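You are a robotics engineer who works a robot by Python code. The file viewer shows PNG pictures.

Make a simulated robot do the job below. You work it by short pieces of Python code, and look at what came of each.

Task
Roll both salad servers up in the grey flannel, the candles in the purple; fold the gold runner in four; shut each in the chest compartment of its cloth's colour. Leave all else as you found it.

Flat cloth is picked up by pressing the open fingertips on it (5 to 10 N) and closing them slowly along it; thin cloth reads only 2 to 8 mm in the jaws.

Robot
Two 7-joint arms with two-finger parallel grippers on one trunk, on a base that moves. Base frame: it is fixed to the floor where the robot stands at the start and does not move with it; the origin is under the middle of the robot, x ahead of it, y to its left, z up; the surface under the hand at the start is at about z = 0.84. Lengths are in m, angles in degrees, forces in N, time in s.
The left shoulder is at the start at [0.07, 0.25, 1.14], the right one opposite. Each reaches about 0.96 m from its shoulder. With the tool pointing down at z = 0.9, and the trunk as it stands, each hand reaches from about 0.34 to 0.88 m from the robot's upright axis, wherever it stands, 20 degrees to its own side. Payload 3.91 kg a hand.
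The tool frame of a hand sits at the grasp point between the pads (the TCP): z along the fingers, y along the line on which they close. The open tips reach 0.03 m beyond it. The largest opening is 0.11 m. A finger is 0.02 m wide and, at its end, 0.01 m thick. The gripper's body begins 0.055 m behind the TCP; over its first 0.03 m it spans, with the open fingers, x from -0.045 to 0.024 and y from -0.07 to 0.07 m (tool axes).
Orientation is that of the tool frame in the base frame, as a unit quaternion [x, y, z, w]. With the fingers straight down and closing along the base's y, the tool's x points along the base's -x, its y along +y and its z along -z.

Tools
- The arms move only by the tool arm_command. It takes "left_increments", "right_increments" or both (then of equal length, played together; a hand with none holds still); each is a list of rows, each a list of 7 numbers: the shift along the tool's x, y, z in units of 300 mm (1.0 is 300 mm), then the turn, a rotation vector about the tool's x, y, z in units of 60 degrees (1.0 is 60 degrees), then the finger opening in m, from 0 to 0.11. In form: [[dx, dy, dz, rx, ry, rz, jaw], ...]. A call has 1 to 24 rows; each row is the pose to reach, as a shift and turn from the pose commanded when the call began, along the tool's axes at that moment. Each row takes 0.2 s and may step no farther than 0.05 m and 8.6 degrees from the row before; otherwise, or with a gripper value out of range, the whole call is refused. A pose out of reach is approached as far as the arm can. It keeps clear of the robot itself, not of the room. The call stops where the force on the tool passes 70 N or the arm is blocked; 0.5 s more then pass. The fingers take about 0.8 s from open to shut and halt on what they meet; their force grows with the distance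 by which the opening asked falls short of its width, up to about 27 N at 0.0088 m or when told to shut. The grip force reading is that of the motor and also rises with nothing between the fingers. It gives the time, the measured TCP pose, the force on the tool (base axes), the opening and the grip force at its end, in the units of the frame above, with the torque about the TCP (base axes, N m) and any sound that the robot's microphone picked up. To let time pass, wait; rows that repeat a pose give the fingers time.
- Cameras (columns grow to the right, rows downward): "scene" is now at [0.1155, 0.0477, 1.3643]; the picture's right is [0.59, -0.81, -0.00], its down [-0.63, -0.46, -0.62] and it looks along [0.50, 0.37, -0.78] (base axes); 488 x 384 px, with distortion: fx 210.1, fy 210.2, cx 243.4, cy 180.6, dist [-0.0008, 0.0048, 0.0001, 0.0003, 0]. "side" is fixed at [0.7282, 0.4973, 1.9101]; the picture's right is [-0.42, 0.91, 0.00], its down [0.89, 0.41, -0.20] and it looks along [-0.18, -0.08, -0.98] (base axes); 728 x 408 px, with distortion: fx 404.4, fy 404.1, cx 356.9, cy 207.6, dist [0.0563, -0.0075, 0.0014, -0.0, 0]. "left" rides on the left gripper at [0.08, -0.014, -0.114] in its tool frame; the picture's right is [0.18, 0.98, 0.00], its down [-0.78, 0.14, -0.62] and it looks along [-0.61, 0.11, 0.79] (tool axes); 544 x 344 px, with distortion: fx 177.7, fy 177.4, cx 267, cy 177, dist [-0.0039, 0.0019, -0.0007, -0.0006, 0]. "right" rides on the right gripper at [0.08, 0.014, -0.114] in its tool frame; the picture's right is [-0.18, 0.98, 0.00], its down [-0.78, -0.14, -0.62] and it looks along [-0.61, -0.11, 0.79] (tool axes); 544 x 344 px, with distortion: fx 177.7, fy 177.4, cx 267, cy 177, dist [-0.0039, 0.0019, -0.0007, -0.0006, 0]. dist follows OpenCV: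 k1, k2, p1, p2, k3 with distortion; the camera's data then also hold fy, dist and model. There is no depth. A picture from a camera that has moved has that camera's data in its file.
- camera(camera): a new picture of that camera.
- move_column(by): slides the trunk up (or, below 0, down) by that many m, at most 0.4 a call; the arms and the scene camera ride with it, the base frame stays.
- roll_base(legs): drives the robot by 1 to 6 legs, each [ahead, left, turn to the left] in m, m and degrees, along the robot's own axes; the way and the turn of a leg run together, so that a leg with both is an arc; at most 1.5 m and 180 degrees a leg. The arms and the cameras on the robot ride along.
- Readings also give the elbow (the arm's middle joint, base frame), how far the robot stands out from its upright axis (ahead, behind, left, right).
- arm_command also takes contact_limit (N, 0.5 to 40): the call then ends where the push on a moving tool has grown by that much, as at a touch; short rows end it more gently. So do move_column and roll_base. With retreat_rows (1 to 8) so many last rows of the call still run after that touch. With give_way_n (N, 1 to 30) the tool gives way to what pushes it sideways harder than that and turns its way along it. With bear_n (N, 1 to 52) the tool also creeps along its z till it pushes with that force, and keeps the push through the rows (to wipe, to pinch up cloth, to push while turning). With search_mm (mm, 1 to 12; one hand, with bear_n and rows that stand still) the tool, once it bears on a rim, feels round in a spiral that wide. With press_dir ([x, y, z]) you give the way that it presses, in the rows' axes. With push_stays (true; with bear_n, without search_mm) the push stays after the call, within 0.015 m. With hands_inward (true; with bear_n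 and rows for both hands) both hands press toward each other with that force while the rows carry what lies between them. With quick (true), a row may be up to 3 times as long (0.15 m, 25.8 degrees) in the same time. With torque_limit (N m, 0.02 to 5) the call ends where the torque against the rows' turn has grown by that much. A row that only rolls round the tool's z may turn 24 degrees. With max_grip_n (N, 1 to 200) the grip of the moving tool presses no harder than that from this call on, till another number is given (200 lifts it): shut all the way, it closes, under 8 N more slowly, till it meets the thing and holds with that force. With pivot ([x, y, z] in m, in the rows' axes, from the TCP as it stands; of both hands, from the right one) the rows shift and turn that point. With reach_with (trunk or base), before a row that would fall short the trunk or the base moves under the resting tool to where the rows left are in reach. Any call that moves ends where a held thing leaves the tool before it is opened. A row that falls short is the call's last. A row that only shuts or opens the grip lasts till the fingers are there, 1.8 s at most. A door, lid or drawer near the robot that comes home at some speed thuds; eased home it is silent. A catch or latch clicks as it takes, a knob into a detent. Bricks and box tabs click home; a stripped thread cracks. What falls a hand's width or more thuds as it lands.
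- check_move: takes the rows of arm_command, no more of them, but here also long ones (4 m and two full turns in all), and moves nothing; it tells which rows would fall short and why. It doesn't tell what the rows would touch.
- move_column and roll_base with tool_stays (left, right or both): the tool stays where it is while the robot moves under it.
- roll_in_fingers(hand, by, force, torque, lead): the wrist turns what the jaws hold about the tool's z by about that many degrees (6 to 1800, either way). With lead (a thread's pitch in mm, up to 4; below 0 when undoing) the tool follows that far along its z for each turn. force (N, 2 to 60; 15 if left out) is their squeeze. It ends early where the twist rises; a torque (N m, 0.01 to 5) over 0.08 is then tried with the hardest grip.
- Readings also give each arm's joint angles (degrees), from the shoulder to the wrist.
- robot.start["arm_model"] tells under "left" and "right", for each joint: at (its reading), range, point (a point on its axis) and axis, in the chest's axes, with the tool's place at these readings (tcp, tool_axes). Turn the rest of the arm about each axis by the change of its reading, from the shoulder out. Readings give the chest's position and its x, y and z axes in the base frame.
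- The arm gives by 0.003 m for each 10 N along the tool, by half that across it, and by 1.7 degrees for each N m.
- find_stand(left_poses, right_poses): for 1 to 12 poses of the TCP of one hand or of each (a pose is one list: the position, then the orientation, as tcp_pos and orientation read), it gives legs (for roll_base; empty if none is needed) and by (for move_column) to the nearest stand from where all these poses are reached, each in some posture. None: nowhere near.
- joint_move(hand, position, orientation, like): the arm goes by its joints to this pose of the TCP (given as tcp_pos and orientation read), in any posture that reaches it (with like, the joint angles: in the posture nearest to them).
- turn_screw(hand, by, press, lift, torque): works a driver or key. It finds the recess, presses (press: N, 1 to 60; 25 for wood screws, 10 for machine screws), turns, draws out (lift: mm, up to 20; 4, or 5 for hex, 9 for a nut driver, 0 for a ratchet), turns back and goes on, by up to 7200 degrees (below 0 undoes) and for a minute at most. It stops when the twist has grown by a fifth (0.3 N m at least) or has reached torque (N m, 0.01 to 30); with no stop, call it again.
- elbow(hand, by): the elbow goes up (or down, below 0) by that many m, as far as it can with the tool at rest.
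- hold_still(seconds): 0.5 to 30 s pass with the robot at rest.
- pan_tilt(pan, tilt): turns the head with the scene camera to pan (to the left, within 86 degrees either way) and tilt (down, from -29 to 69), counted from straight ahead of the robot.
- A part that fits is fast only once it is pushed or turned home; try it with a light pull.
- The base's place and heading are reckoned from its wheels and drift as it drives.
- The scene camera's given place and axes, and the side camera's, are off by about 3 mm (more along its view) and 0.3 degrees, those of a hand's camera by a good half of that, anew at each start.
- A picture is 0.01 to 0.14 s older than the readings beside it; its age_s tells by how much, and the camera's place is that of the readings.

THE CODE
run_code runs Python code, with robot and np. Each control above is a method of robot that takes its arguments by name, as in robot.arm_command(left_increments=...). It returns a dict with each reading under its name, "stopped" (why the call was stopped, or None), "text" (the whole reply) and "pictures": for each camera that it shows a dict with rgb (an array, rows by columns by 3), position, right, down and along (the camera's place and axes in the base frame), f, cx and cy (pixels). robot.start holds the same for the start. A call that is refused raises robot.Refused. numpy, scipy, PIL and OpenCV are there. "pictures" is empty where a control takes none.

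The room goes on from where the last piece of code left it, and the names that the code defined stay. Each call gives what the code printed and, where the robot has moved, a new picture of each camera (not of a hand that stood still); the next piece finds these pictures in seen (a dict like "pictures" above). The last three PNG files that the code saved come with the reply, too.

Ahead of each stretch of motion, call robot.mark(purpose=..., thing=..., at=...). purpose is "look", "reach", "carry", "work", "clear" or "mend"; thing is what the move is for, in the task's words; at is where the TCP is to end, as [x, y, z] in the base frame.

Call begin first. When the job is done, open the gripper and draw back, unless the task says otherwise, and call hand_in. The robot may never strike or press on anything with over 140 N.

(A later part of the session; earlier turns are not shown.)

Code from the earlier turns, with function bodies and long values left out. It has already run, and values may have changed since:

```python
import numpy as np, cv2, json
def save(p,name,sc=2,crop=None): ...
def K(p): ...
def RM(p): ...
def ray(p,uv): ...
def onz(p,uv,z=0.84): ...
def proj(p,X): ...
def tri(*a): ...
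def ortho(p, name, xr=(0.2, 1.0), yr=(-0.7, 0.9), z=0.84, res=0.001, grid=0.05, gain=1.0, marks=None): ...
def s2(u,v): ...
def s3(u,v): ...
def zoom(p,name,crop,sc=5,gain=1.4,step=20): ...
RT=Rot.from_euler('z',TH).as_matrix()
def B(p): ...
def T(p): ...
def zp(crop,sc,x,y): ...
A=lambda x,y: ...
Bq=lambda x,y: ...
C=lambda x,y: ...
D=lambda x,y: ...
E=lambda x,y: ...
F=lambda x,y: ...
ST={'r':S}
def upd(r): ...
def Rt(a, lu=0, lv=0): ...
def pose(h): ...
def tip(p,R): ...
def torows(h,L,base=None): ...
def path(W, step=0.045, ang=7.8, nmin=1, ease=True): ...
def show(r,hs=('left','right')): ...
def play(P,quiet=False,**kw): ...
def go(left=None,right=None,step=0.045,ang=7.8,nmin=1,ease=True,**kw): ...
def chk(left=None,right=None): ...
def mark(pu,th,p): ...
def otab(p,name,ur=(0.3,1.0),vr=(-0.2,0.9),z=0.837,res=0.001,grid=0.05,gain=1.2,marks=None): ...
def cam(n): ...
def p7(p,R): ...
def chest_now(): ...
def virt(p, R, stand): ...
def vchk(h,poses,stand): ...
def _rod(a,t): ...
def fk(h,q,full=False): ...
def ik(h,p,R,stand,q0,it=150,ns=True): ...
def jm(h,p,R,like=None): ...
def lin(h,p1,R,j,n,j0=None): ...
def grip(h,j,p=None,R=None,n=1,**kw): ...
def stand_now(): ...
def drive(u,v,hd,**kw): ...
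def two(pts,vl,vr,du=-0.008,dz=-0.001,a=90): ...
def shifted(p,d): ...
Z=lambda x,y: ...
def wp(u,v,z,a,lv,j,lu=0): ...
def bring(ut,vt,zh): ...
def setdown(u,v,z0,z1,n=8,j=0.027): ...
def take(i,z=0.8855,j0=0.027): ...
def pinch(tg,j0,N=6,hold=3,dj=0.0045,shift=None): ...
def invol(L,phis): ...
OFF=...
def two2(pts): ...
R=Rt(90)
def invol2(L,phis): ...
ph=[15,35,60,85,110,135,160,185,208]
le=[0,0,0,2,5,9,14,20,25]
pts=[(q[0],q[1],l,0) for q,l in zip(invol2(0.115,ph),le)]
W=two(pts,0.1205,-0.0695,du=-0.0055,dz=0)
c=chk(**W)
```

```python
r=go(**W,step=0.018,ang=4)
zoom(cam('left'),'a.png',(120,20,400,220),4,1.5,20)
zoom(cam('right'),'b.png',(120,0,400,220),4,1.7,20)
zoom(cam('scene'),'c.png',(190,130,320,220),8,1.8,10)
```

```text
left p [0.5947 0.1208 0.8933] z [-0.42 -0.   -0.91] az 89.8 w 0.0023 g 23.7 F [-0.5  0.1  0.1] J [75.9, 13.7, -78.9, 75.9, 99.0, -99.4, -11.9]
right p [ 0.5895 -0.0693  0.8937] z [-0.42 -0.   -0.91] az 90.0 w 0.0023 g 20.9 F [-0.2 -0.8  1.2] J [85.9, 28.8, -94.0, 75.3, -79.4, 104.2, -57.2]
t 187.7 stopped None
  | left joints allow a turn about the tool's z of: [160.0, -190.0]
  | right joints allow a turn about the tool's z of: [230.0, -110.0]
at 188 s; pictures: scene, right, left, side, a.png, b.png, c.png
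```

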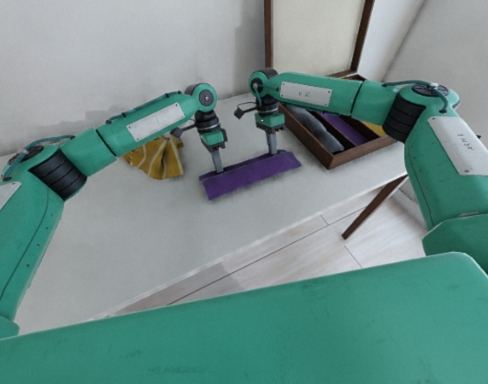

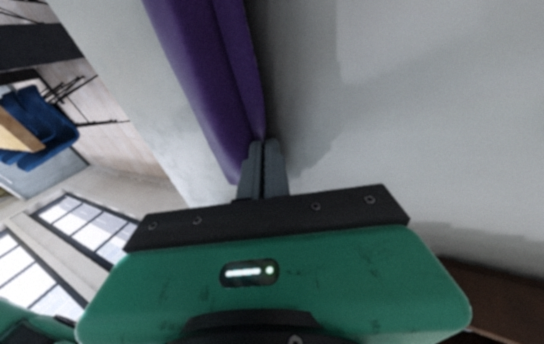

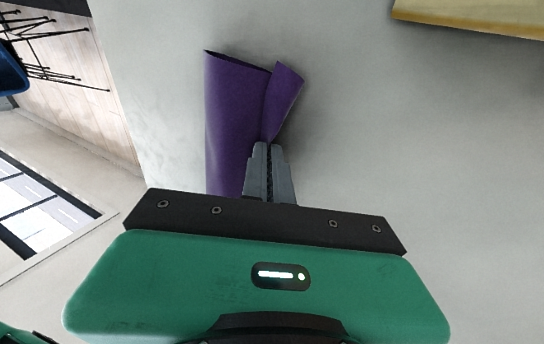

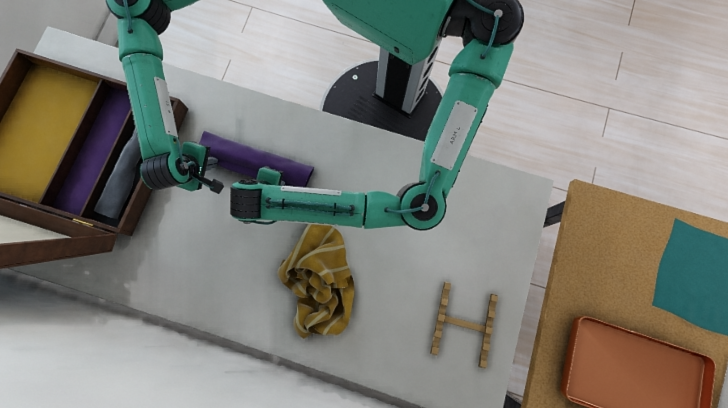

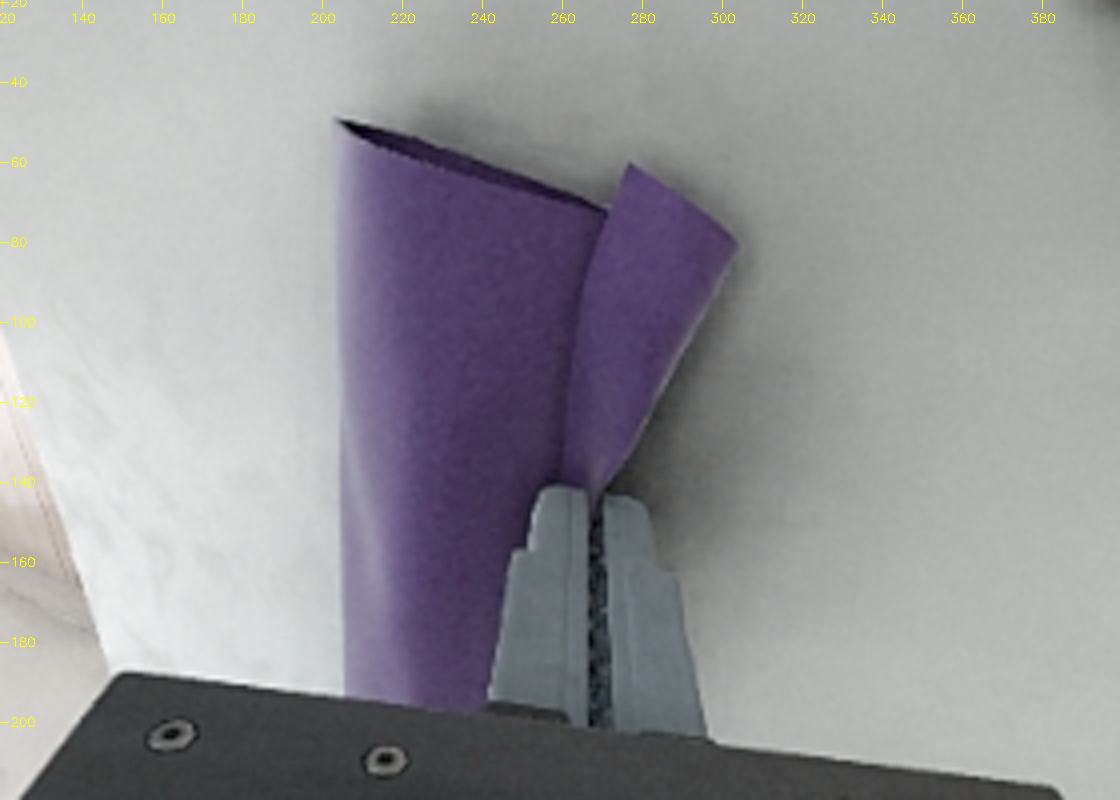

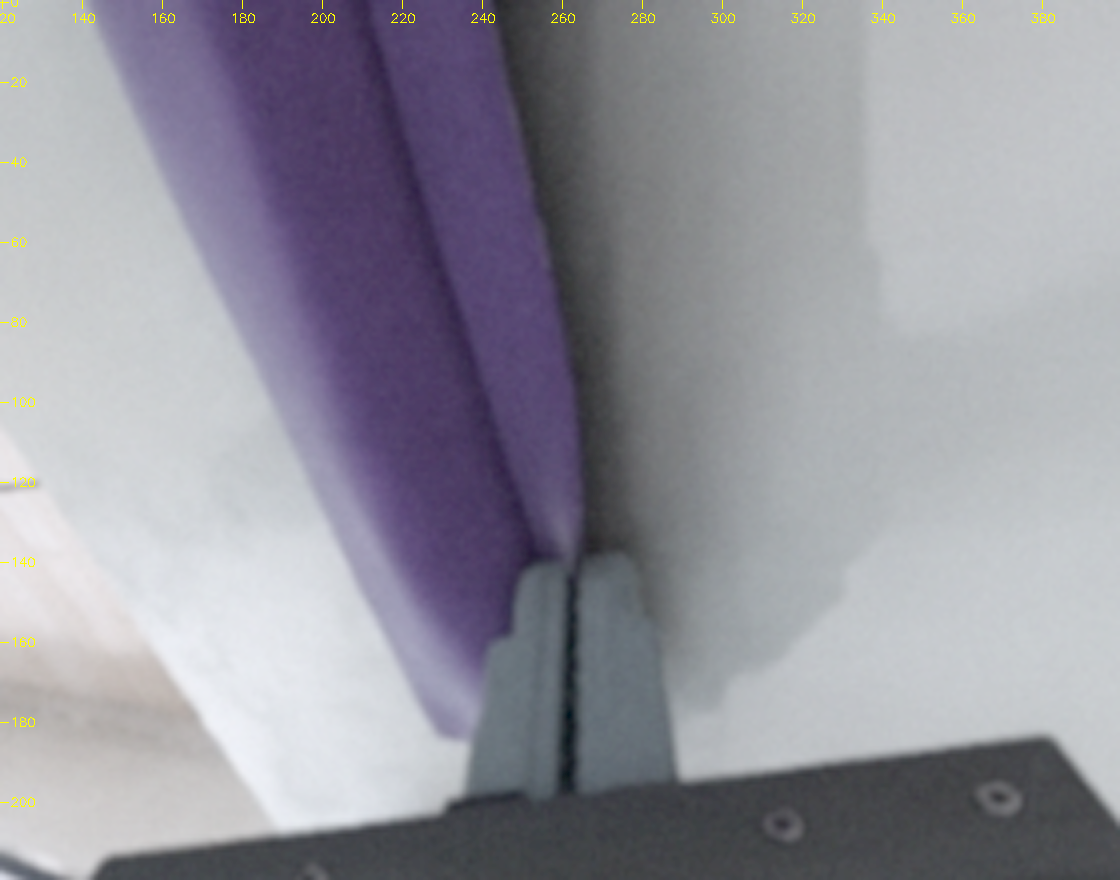

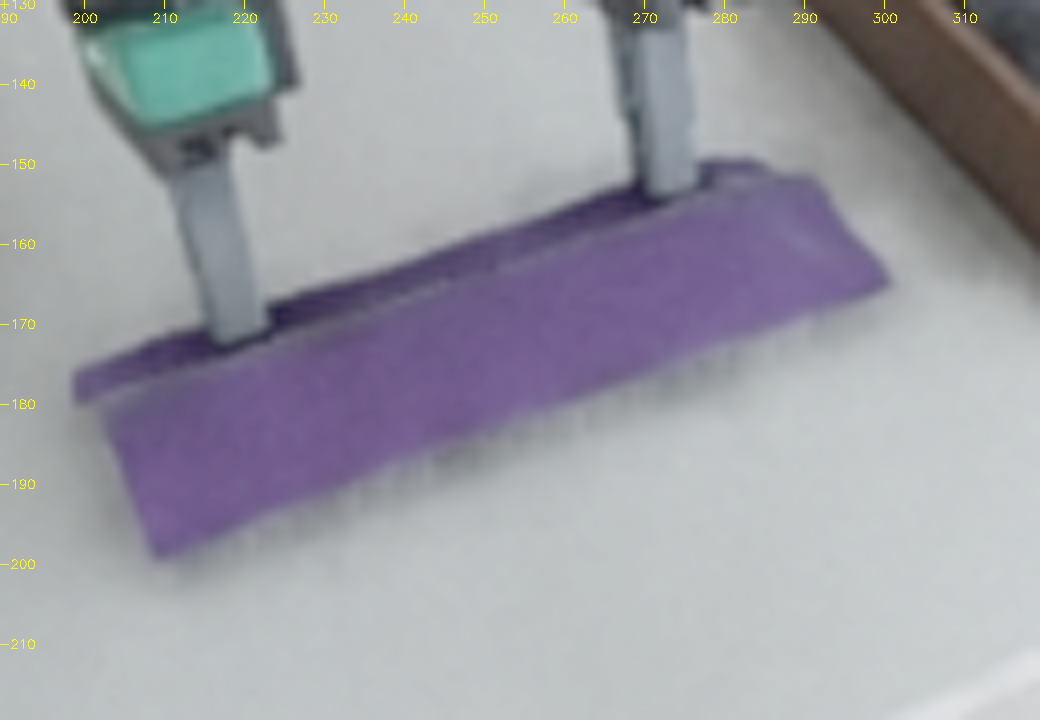

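```python
def two3(pts): return two(pts,0.1205,-0.0695,du=-0.0055,dz=0)
mark('clear','purple flannel',(0.61,-0.07,0.92))
r=go(**two3([(0.584,0.866,25,0.010),(0.589,0.864,25,0.024),(0.606,0.866,22,0.024),(0.612,0.885,14,0.024)]),step=0.01,quiet=True)
mark('reach','purple roll',(0.533,0.026,0.875))
R=Rt(90)
Lw=[((0.60,0.15,0.965),Rt(90,6),0.03),((0.56,0.23,0.98),R,0.03),((0.54,0.29,0.985),R,0.035)]
Rw=[((0.595,-0.065,0.945),Rt(90,6),0.045),((0.555,-0.015,0.95),R,0.075),((0.533,0.026,0.935),R,0.09)]
r=go(left=Lw,right=Rw,step=0.03)
otab(cam('right'),'a.png',(0.46,0.66),(-0.14,0.2),z=0.853,res=0.0004,grid=0.02,gain=1.7)
otab(shifted(cam('side'),OFF),'b.png',(0.43,0.7),(-0.2,0.24),z=0.85,res=0.0005,grid=0.02,gain=1.6)
zoom(cam('scene'),'c.png',(190,130,320,220),8,1.8,10)
```

```text
left p [0.5404 0.2899 0.9853] z [-0. -0. -1.] az 89.9 w 0.035 g 0.1 F [ 0.1 -0.2  0. ] J [84.3, 40.5, -77.5, 119.3, 90.4, -99.5, 3.2]
right p [0.5327 0.0257 0.9343] z [-0. -0. -1.] az 90.1 w 0.0908 g 0.0 F [0.1 0.3 0.2] J [88.4, 34.8, -90.3, 107.3, -91.8, 89.5, -32.6]
t 192.5 stopped None
  | left joints allow a turn about the tool's z of: [170.0, -170.0]
  | right joints allow a turn about the tool's z of: [200.0, -130.0]
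at 193 s; pictures: scene, right, left, side, a.png, b.png, c.png
```

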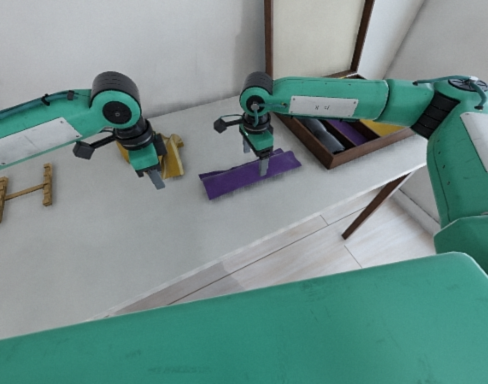

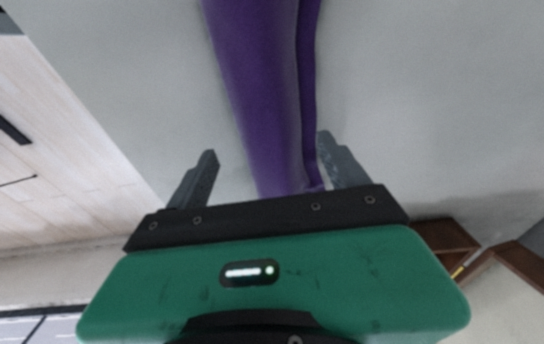

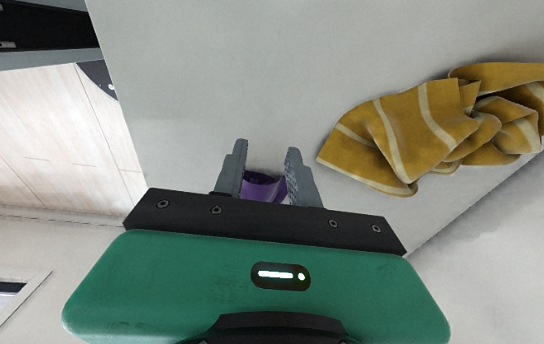

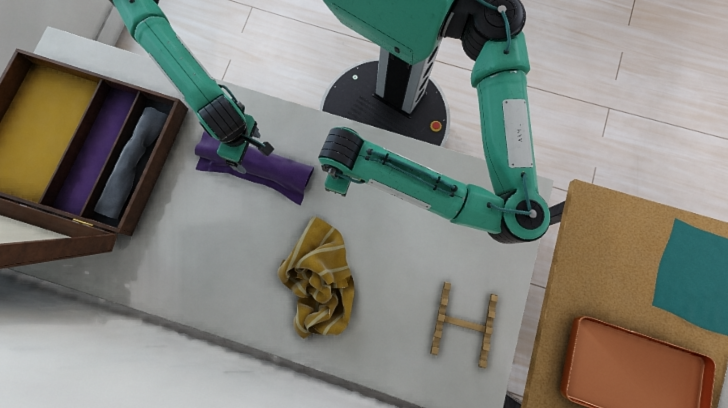

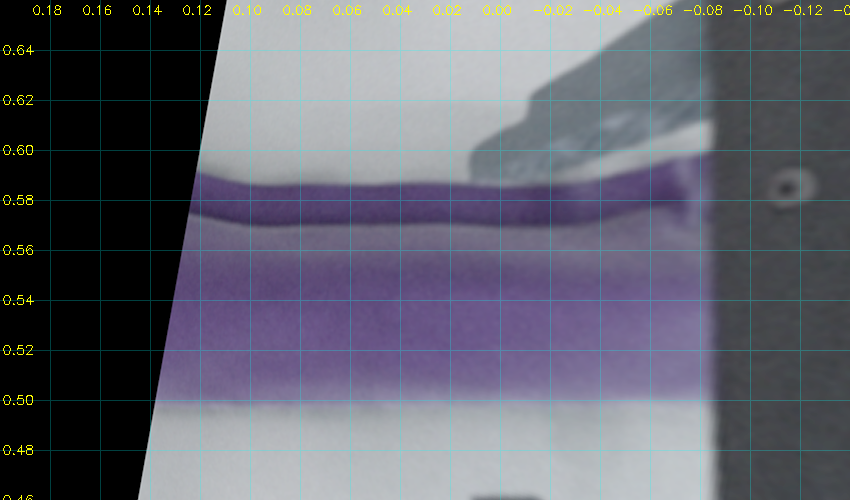

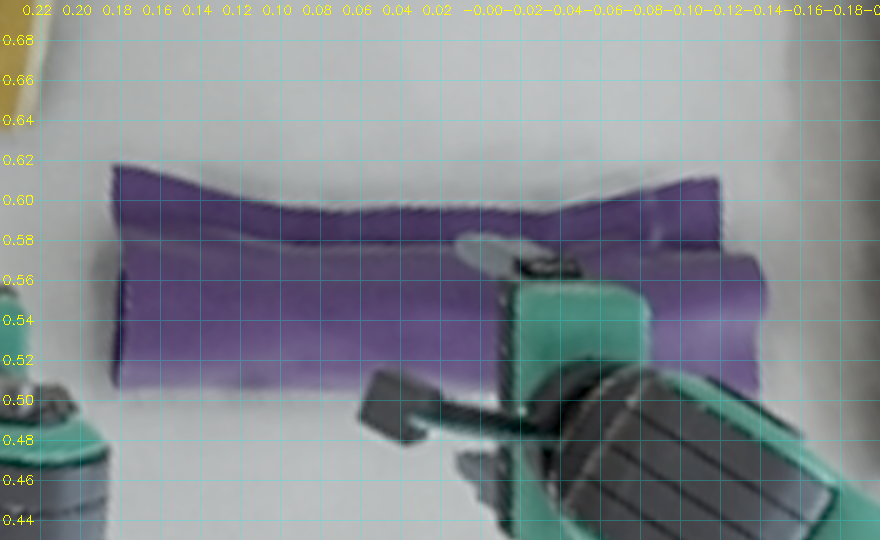

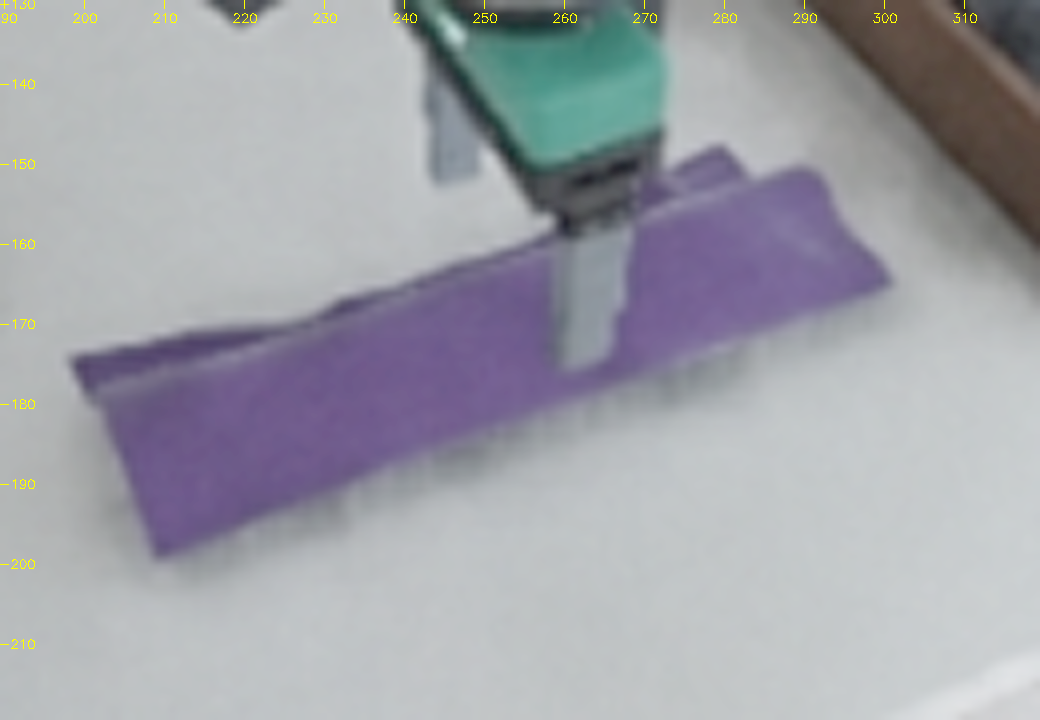

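```python
R=Rt(90);u=0.536;v=0.026
r=go(right=[((u,v,0.90),R,0.081),((u,v,0.879),R,0.081)],step=0.015,quiet=True)
r=play({'right':lin('right',(u,v,0.8725),R,0.081,5)},contact_limit=2.5)
z=pose('right')[0][2]+0.0005
r=play({'right':[((u,v,z),R,j) for j in (0.075,0.070,0.0,0.0)]},max_grip_n=22)
zoom(cam('right'),'a.png',(120,0,400,220),4,1.7,20)
zoom(cam('scene'),'c.png',(190,130,320,220),8,1.8,10)
zoom(cam('left'),'b.png',(200,130,330,220),8,1.8,10)
```

```text
right p [0.536  0.0255 0.8736] z [-0.  0. -1.] az 90.1 w 0.0798 g 0.0 F [-0.2  0.3  0.9] J [85.1, 34.3, -94.2, 105.6, -95.8, 84.2, -33.4]
t 195.9 stopped stopped in row 5 (right hand): the force on the tool changed by as much as was asked; the commanded pose now lies on the row's line, as far along as the tool got
  | right joints allow a turn about the tool's z of: [210.0, -130.0]
  | stopped in row 5 (right hand): the force on the tool changed by as much as was asked; the commanded pose now lies on the row's line, as far along as the tool got
right p [0.5354 0.0261 0.8765] z [-0.  0. -1.] az 89.6 w 0.0433 g 21.5 F [-1.   1.3  6.5] J [85.2, 34.3, -94.1, 105.8, -95.8, 84.5, -32.8]
t 203.1 stopped None
  | right joints allow a turn about the tool's z of: [200.0, -140.0]
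at 203 s; pictures: scene, right, side, a.png, c.png, b.png
```

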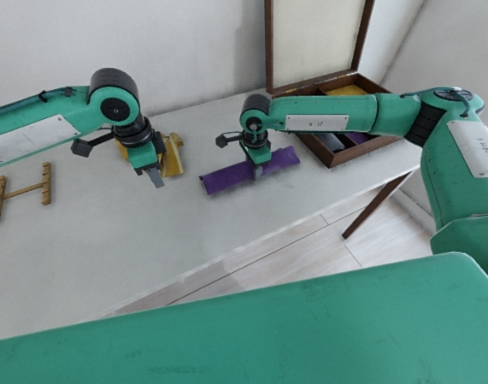

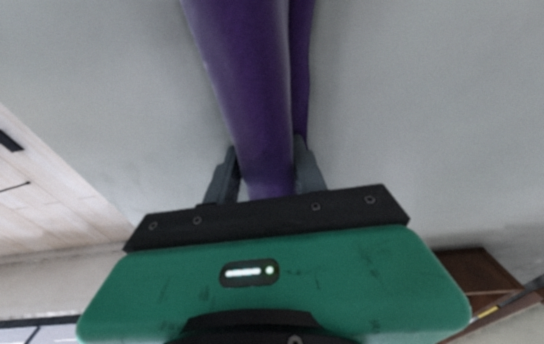

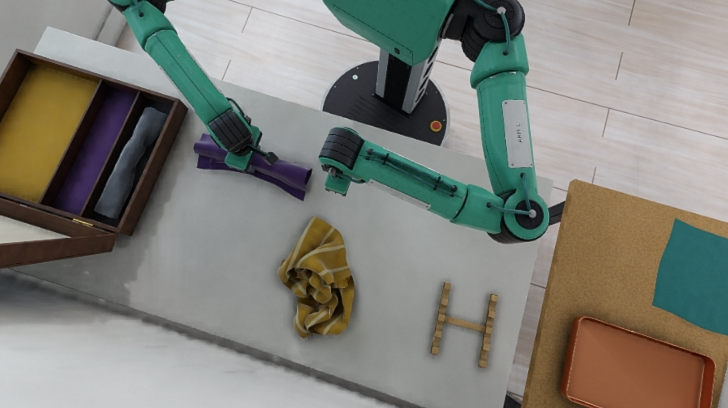

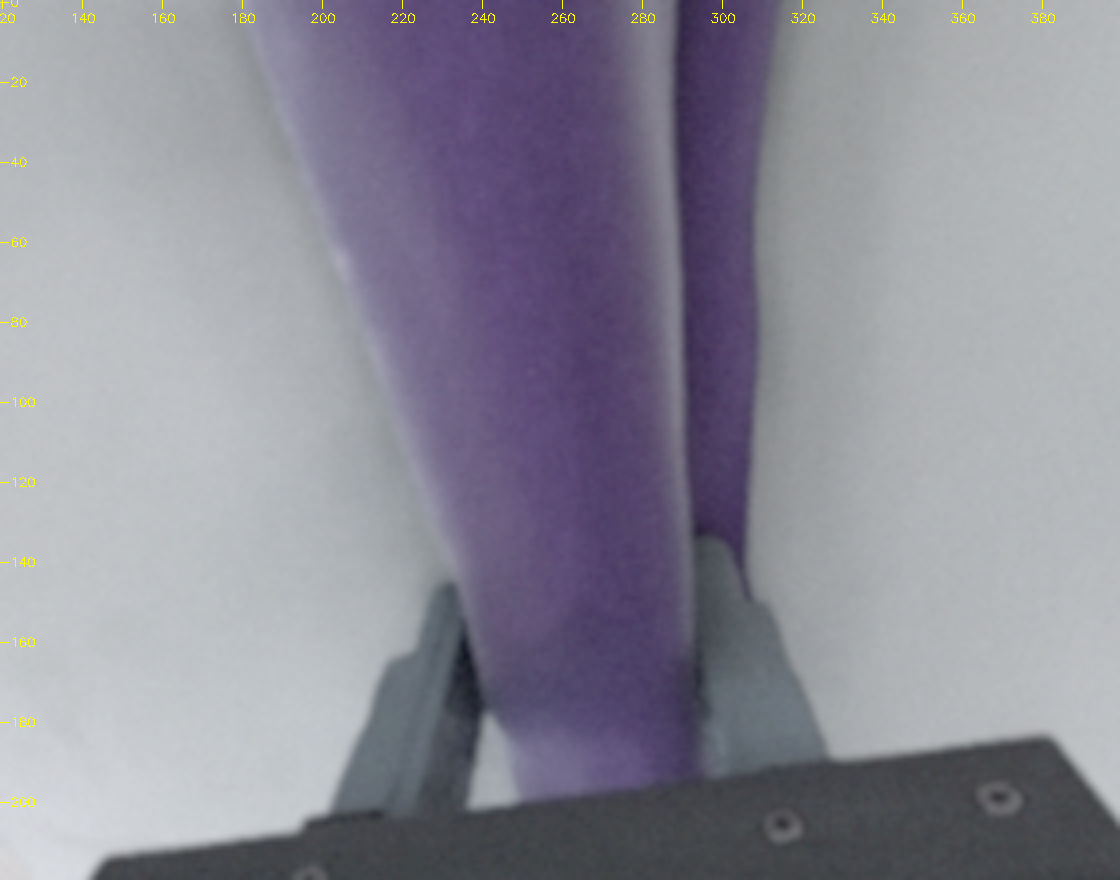

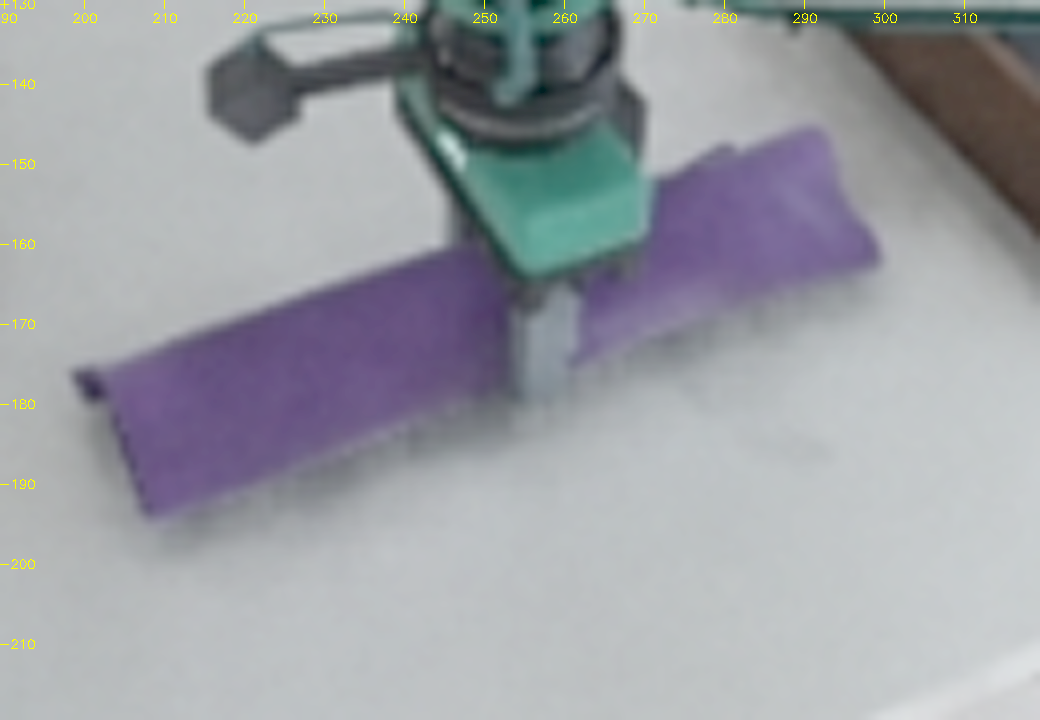

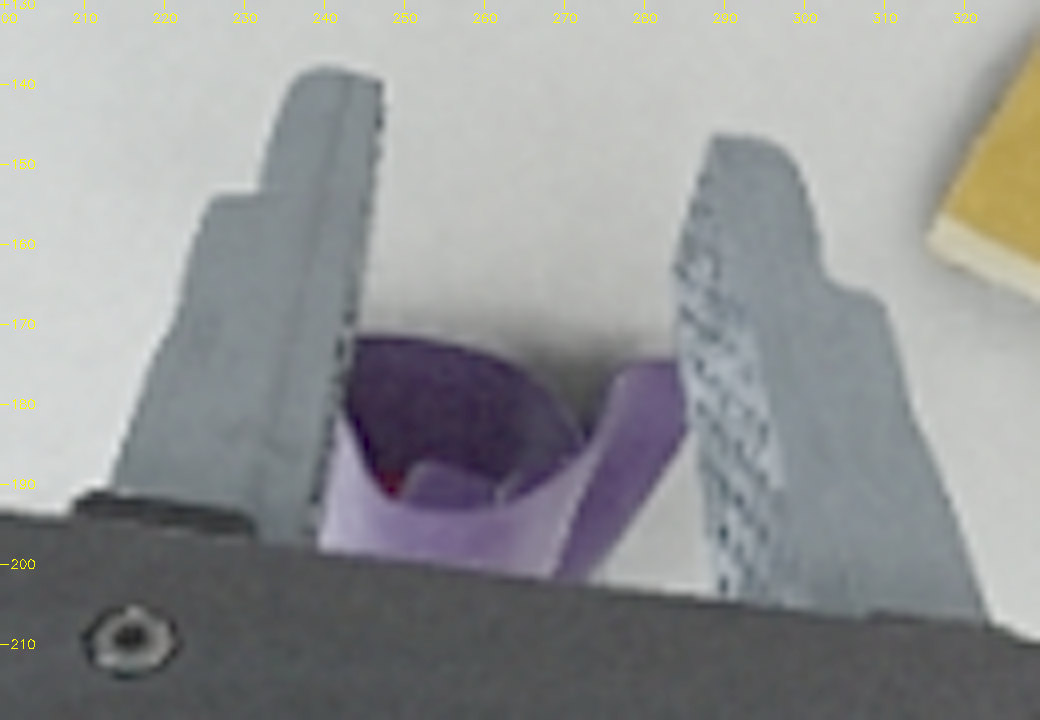

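```python
mark('carry','purple roll',(0.643,-0.37,0.89))
r=go(right=[((0.536,0.026,0.888),Rt(90),0),((0.54,0.022,0.915),Rt(89),0)],step=0.008)
zoom(cam('right'),'a.png',(120,0,400,220),4,1.7,20)
zoom(cam('scene'),'c.png',(190,120,320,210),8,1.8,10)
otab(shifted(cam('side'),OFF),'b.png',(0.43,0.7),(-0.2,0.24),z=0.9,res=0.0005,grid=0.02,gain=1.6)
```

```text
right p [0.5405 0.0221 0.912 ] z [ 0. -0. -1.] az 88.8 w 0.0239 g 20.3 F [ 0.2  0.6 -2.9] J [88.0, 34.6, -92.1, 105.8, -92.9, 87.3, -32.5]
t 205.0 stopped None
  | right joints allow a turn about the tool's z of: [200.0, -130.0]
at 205 s; pictures: scene, right, side, a.png, c.png, b.png
```

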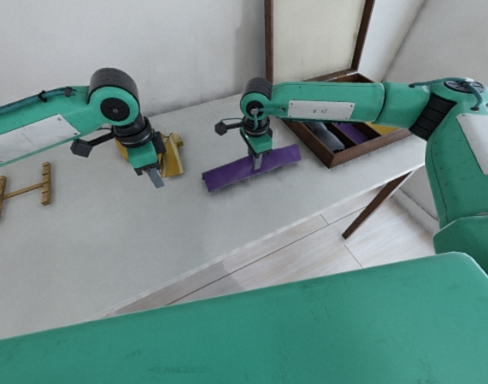

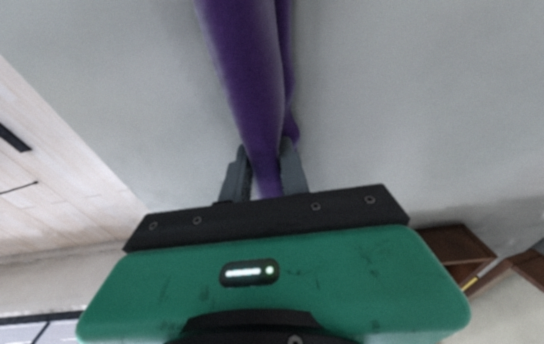

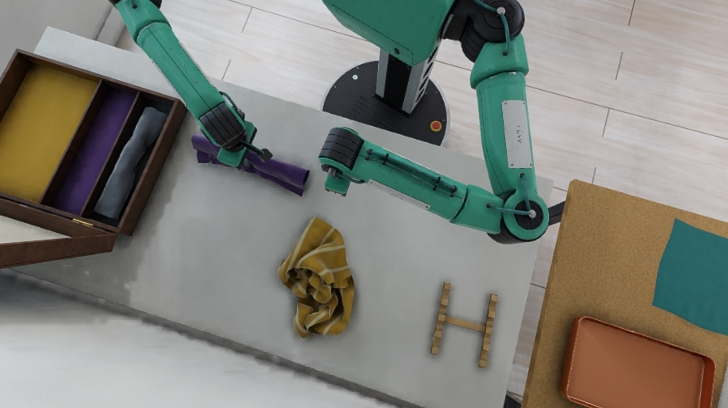

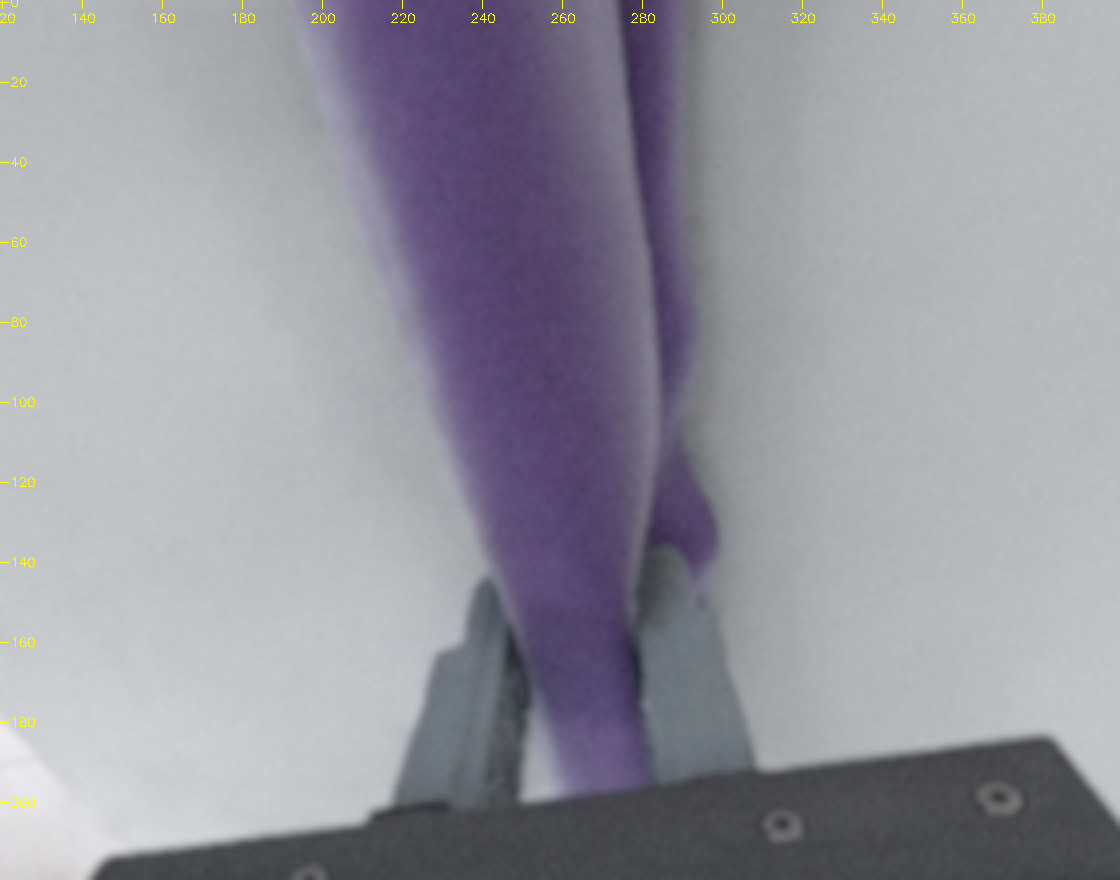

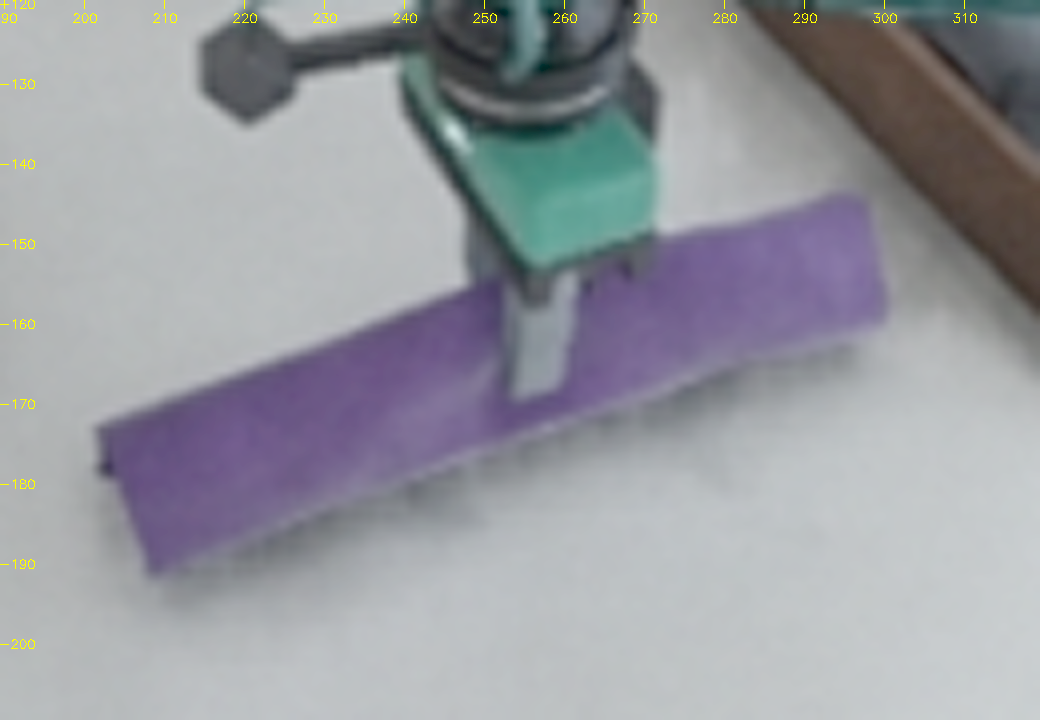

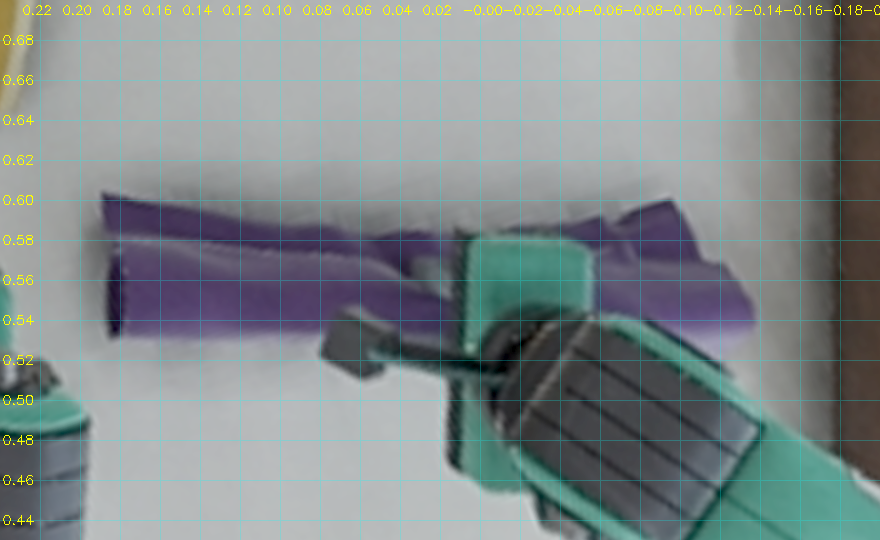

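```python
pl=cam('left')
zoom(pl,'b.png',(200,130,330,220),8,2.0,10)
sdn=shifted(cam('side'),OFF);scn=cam('scene')
zoom(sdn,'a.png',(180,120,330,215),8,2.0,10)
print(ST['r']['right_moment'],T(ST['r']['right_moment']))
for n,a,b in [('left end near-bottom',(208.3,191),(308.5,171)),('right end',(300.3,160),(197,136))]:
    X,e=tri((scn,a),(sdn,b));print(n,T(X),e)
# bottom silhouette in the head picture, assuming u
for uv in [(230,181),(255,174),(275,166.5),(290,162)]:
    o,d=ray(scn,uv);o=RT.T@o;d=RT.T@d
    print(uv,[(o+d*(u-o[0])/d[0]).round(3) for u in (0.52,0.53)])
```

```text
[-0.11, -0.01, 0.01] [-0.1104  0.0035  0.01  ]
left end near-bottom [0.5224 0.1753 0.8532] [0.0006, 0.0006]
right end [ 0.521  -0.1521  0.8411] [0.0026, 0.0026]
(230, 181) [array([0.52 , 0.107, 0.866]), array([0.53 , 0.104, 0.853])]
(255, 174) [array([0.52 , 0.024, 0.856]), array([0.53 , 0.018, 0.842])]
(275, 166.5) [array([ 0.52 , -0.048,  0.857]), array([ 0.53 , -0.056,  0.843])]
(290, 162) [array([ 0.52 , -0.105,  0.852]), array([ 0.53 , -0.115,  0.838])]
at 205 s; pictures: b.png, a.png
```

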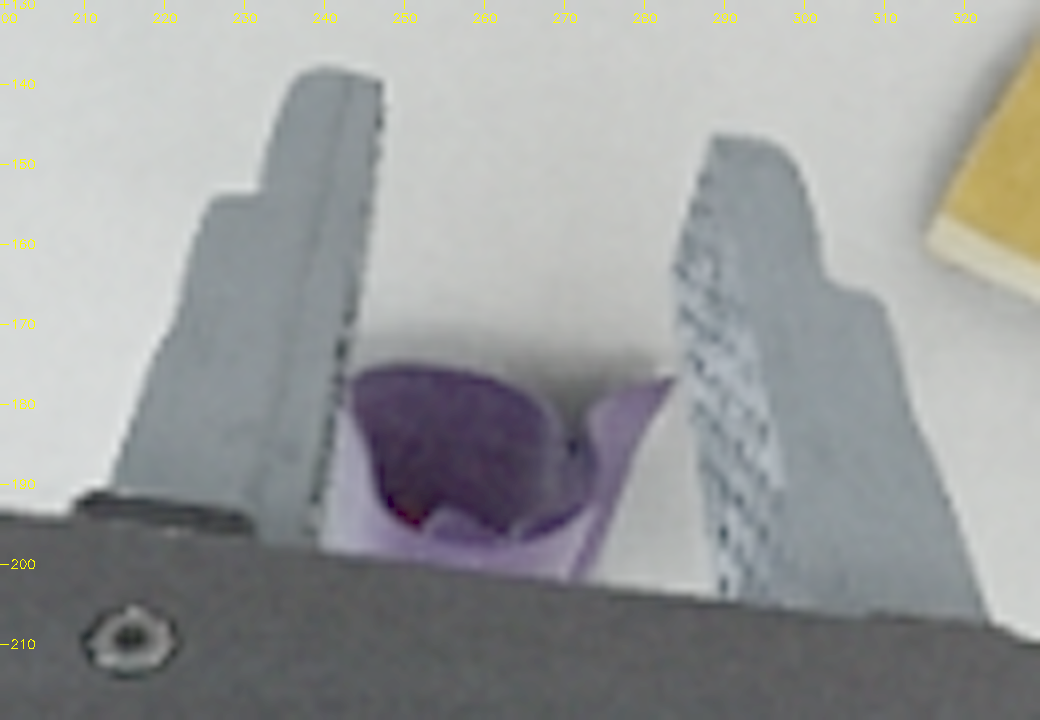

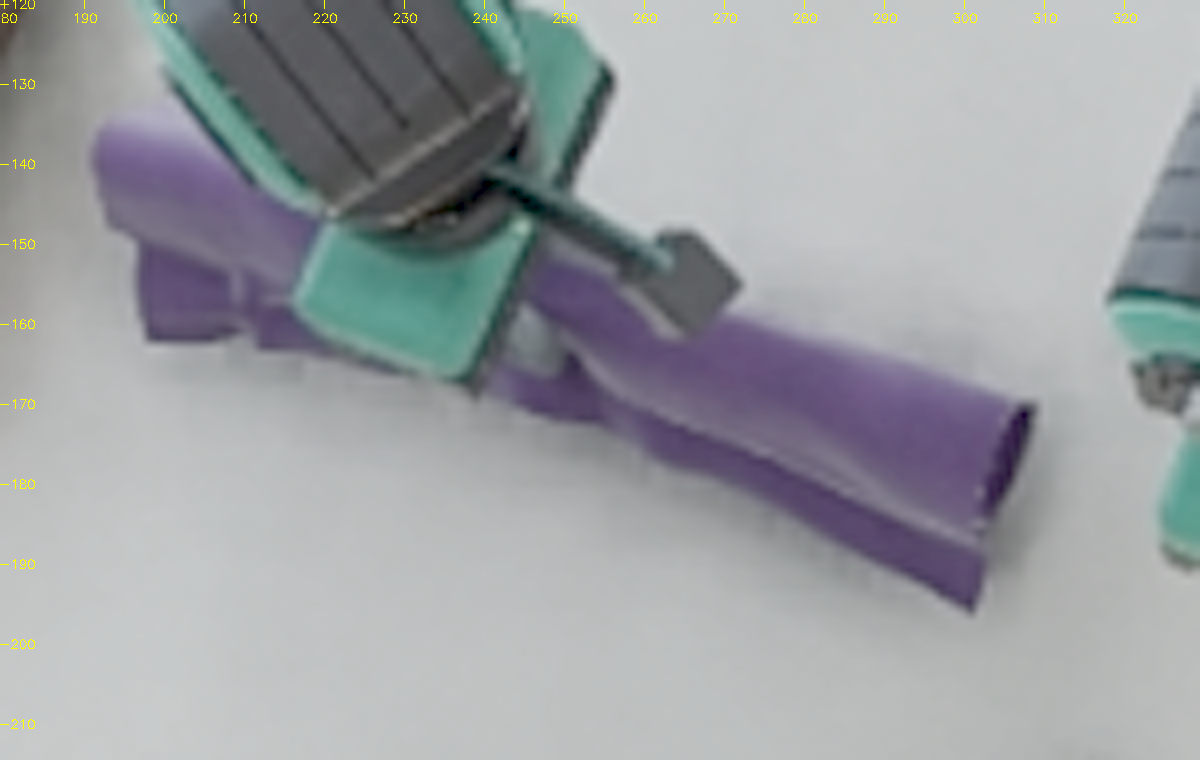

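```python
Rw=[((0.548,0.01,0.965),Rt(84),0),((0.59,-0.08,0.99),Rt(45),0),((0.638,-0.20,0.99),Rt(5),0),((0.64,-0.27,0.988),Rt(0),0)]
c=chk(right=Rw)
if 'every row' in c['text']:
    r=go(right=Rw,step=0.025,ang=5)
    pr=cam('right')
    otab(pr,'a.png',(0.40,0.80),(-0.56,-0.14),z=0.894,res=0.0005,grid=0.02,gain=1.6)
    zoom(cam('side'),'b.png',(20,50,220,260),5,1.8,20)
    zoom(cam('scene'),'c.png',(250,50,440,190),6,1.8,10)
```

```text
every row is in reach
right p [ 0.6409 -0.2709  0.9876] z [-0. -0. -1.] az 0.5 w 0.0239 g 20.8 F [ 0.   0.4 -2.7] J [93.7, 42.8, -89.4, 67.2, -89.1, 93.7, 9.0]
t 210.1 stopped None
  | right joints allow a turn about the tool's z of: [160.0, -180.0]
at 211 s; pictures: scene, right, side, a.png, b.png, c.png
```

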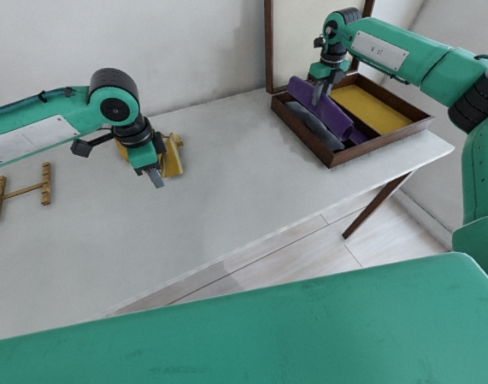

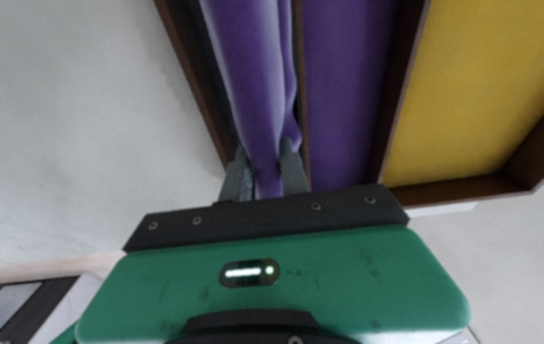

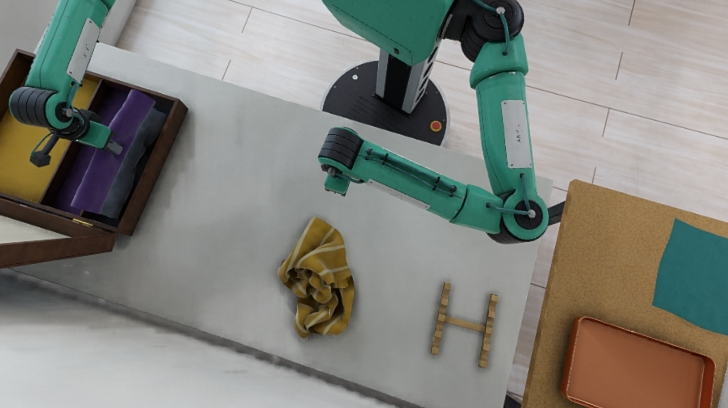

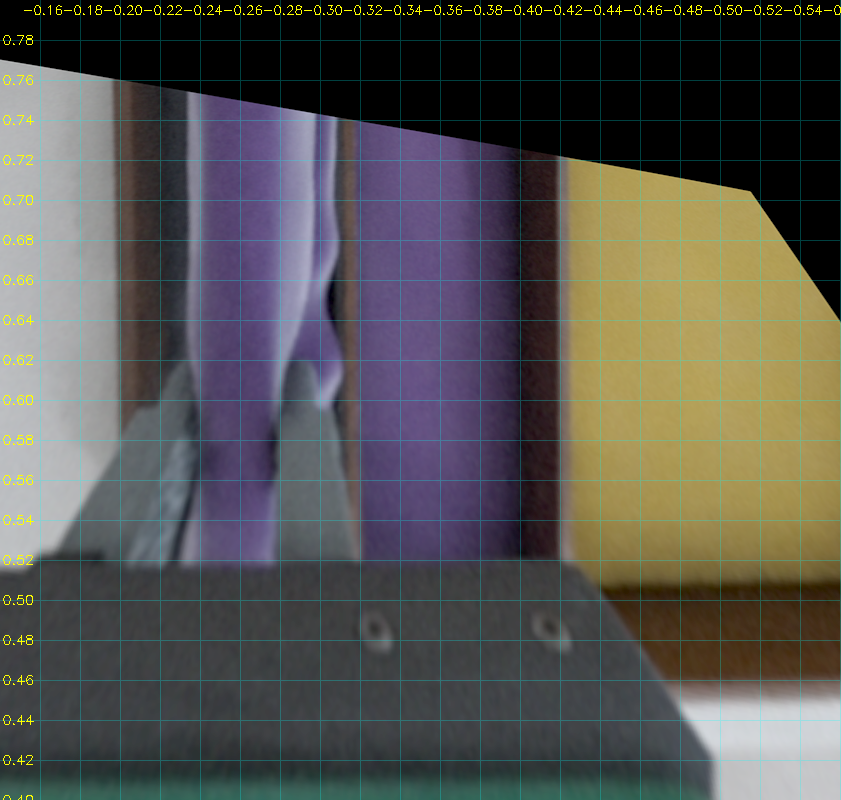

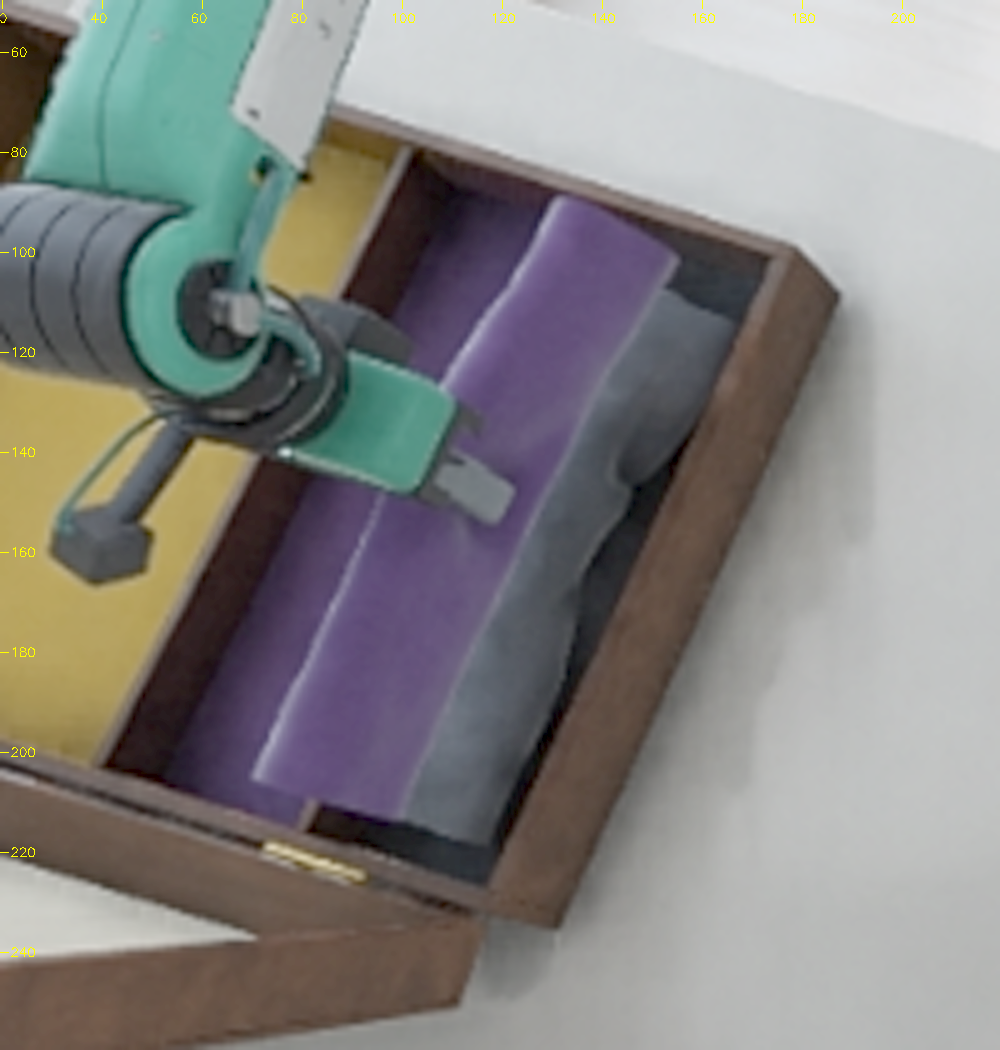

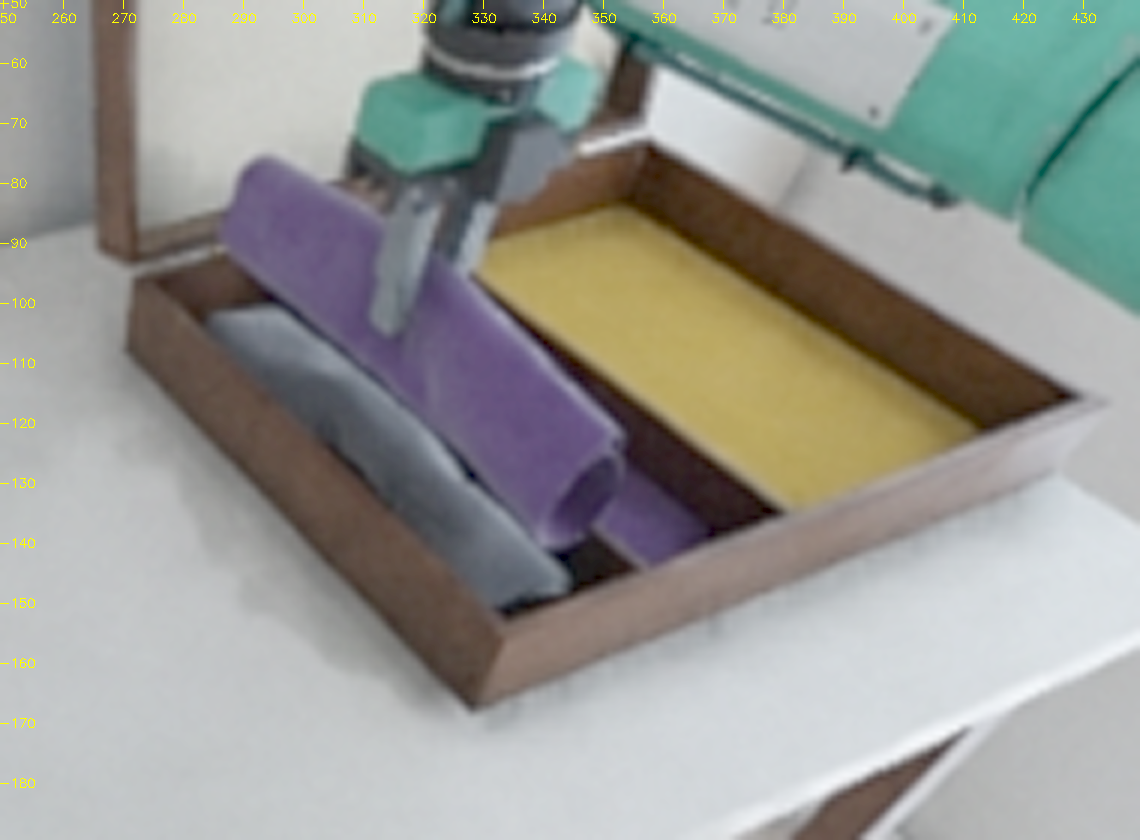

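```python
def wb(v,z,lv,j=0):
    R=Rt(0,0,lv);return (np.array([0.642,v,z])-(0.0245+0.03)*R[:,2],R,j)
Rw=[wb(-0.325,0.922,-3),wb(-0.347,0.905,-10),wb(-0.342,0.886,-22),wb(-0.343,0.875,-27)]
c=chk(right=Rw+[wb(-0.36,0.864,-30)])
if 'every row' in c['text']:
    r=go(right=Rw,step=0.014,ang=3.5)
    zoom(cam('right'),'a.png',(120,0,420,220),4,1.9,20)
    zoom(cam('scene'),'c.png',(250,50,440,190),6,1.8,10)
```

```text
right hand would fall short: row 5 (row 5: the arm is stretched; short by 0.016 m and 2.0 degrees; no clear posture reaches the last pose from here; it does with the base 0.1 m ahead and 0.0 to the left; it does with the tool turned by [3.0, -26.0, -15.0] degrees about the base axes; with reach_with the robot looks for a place from which the rows are in reach)
at 211 s; pictures: scene, side
```

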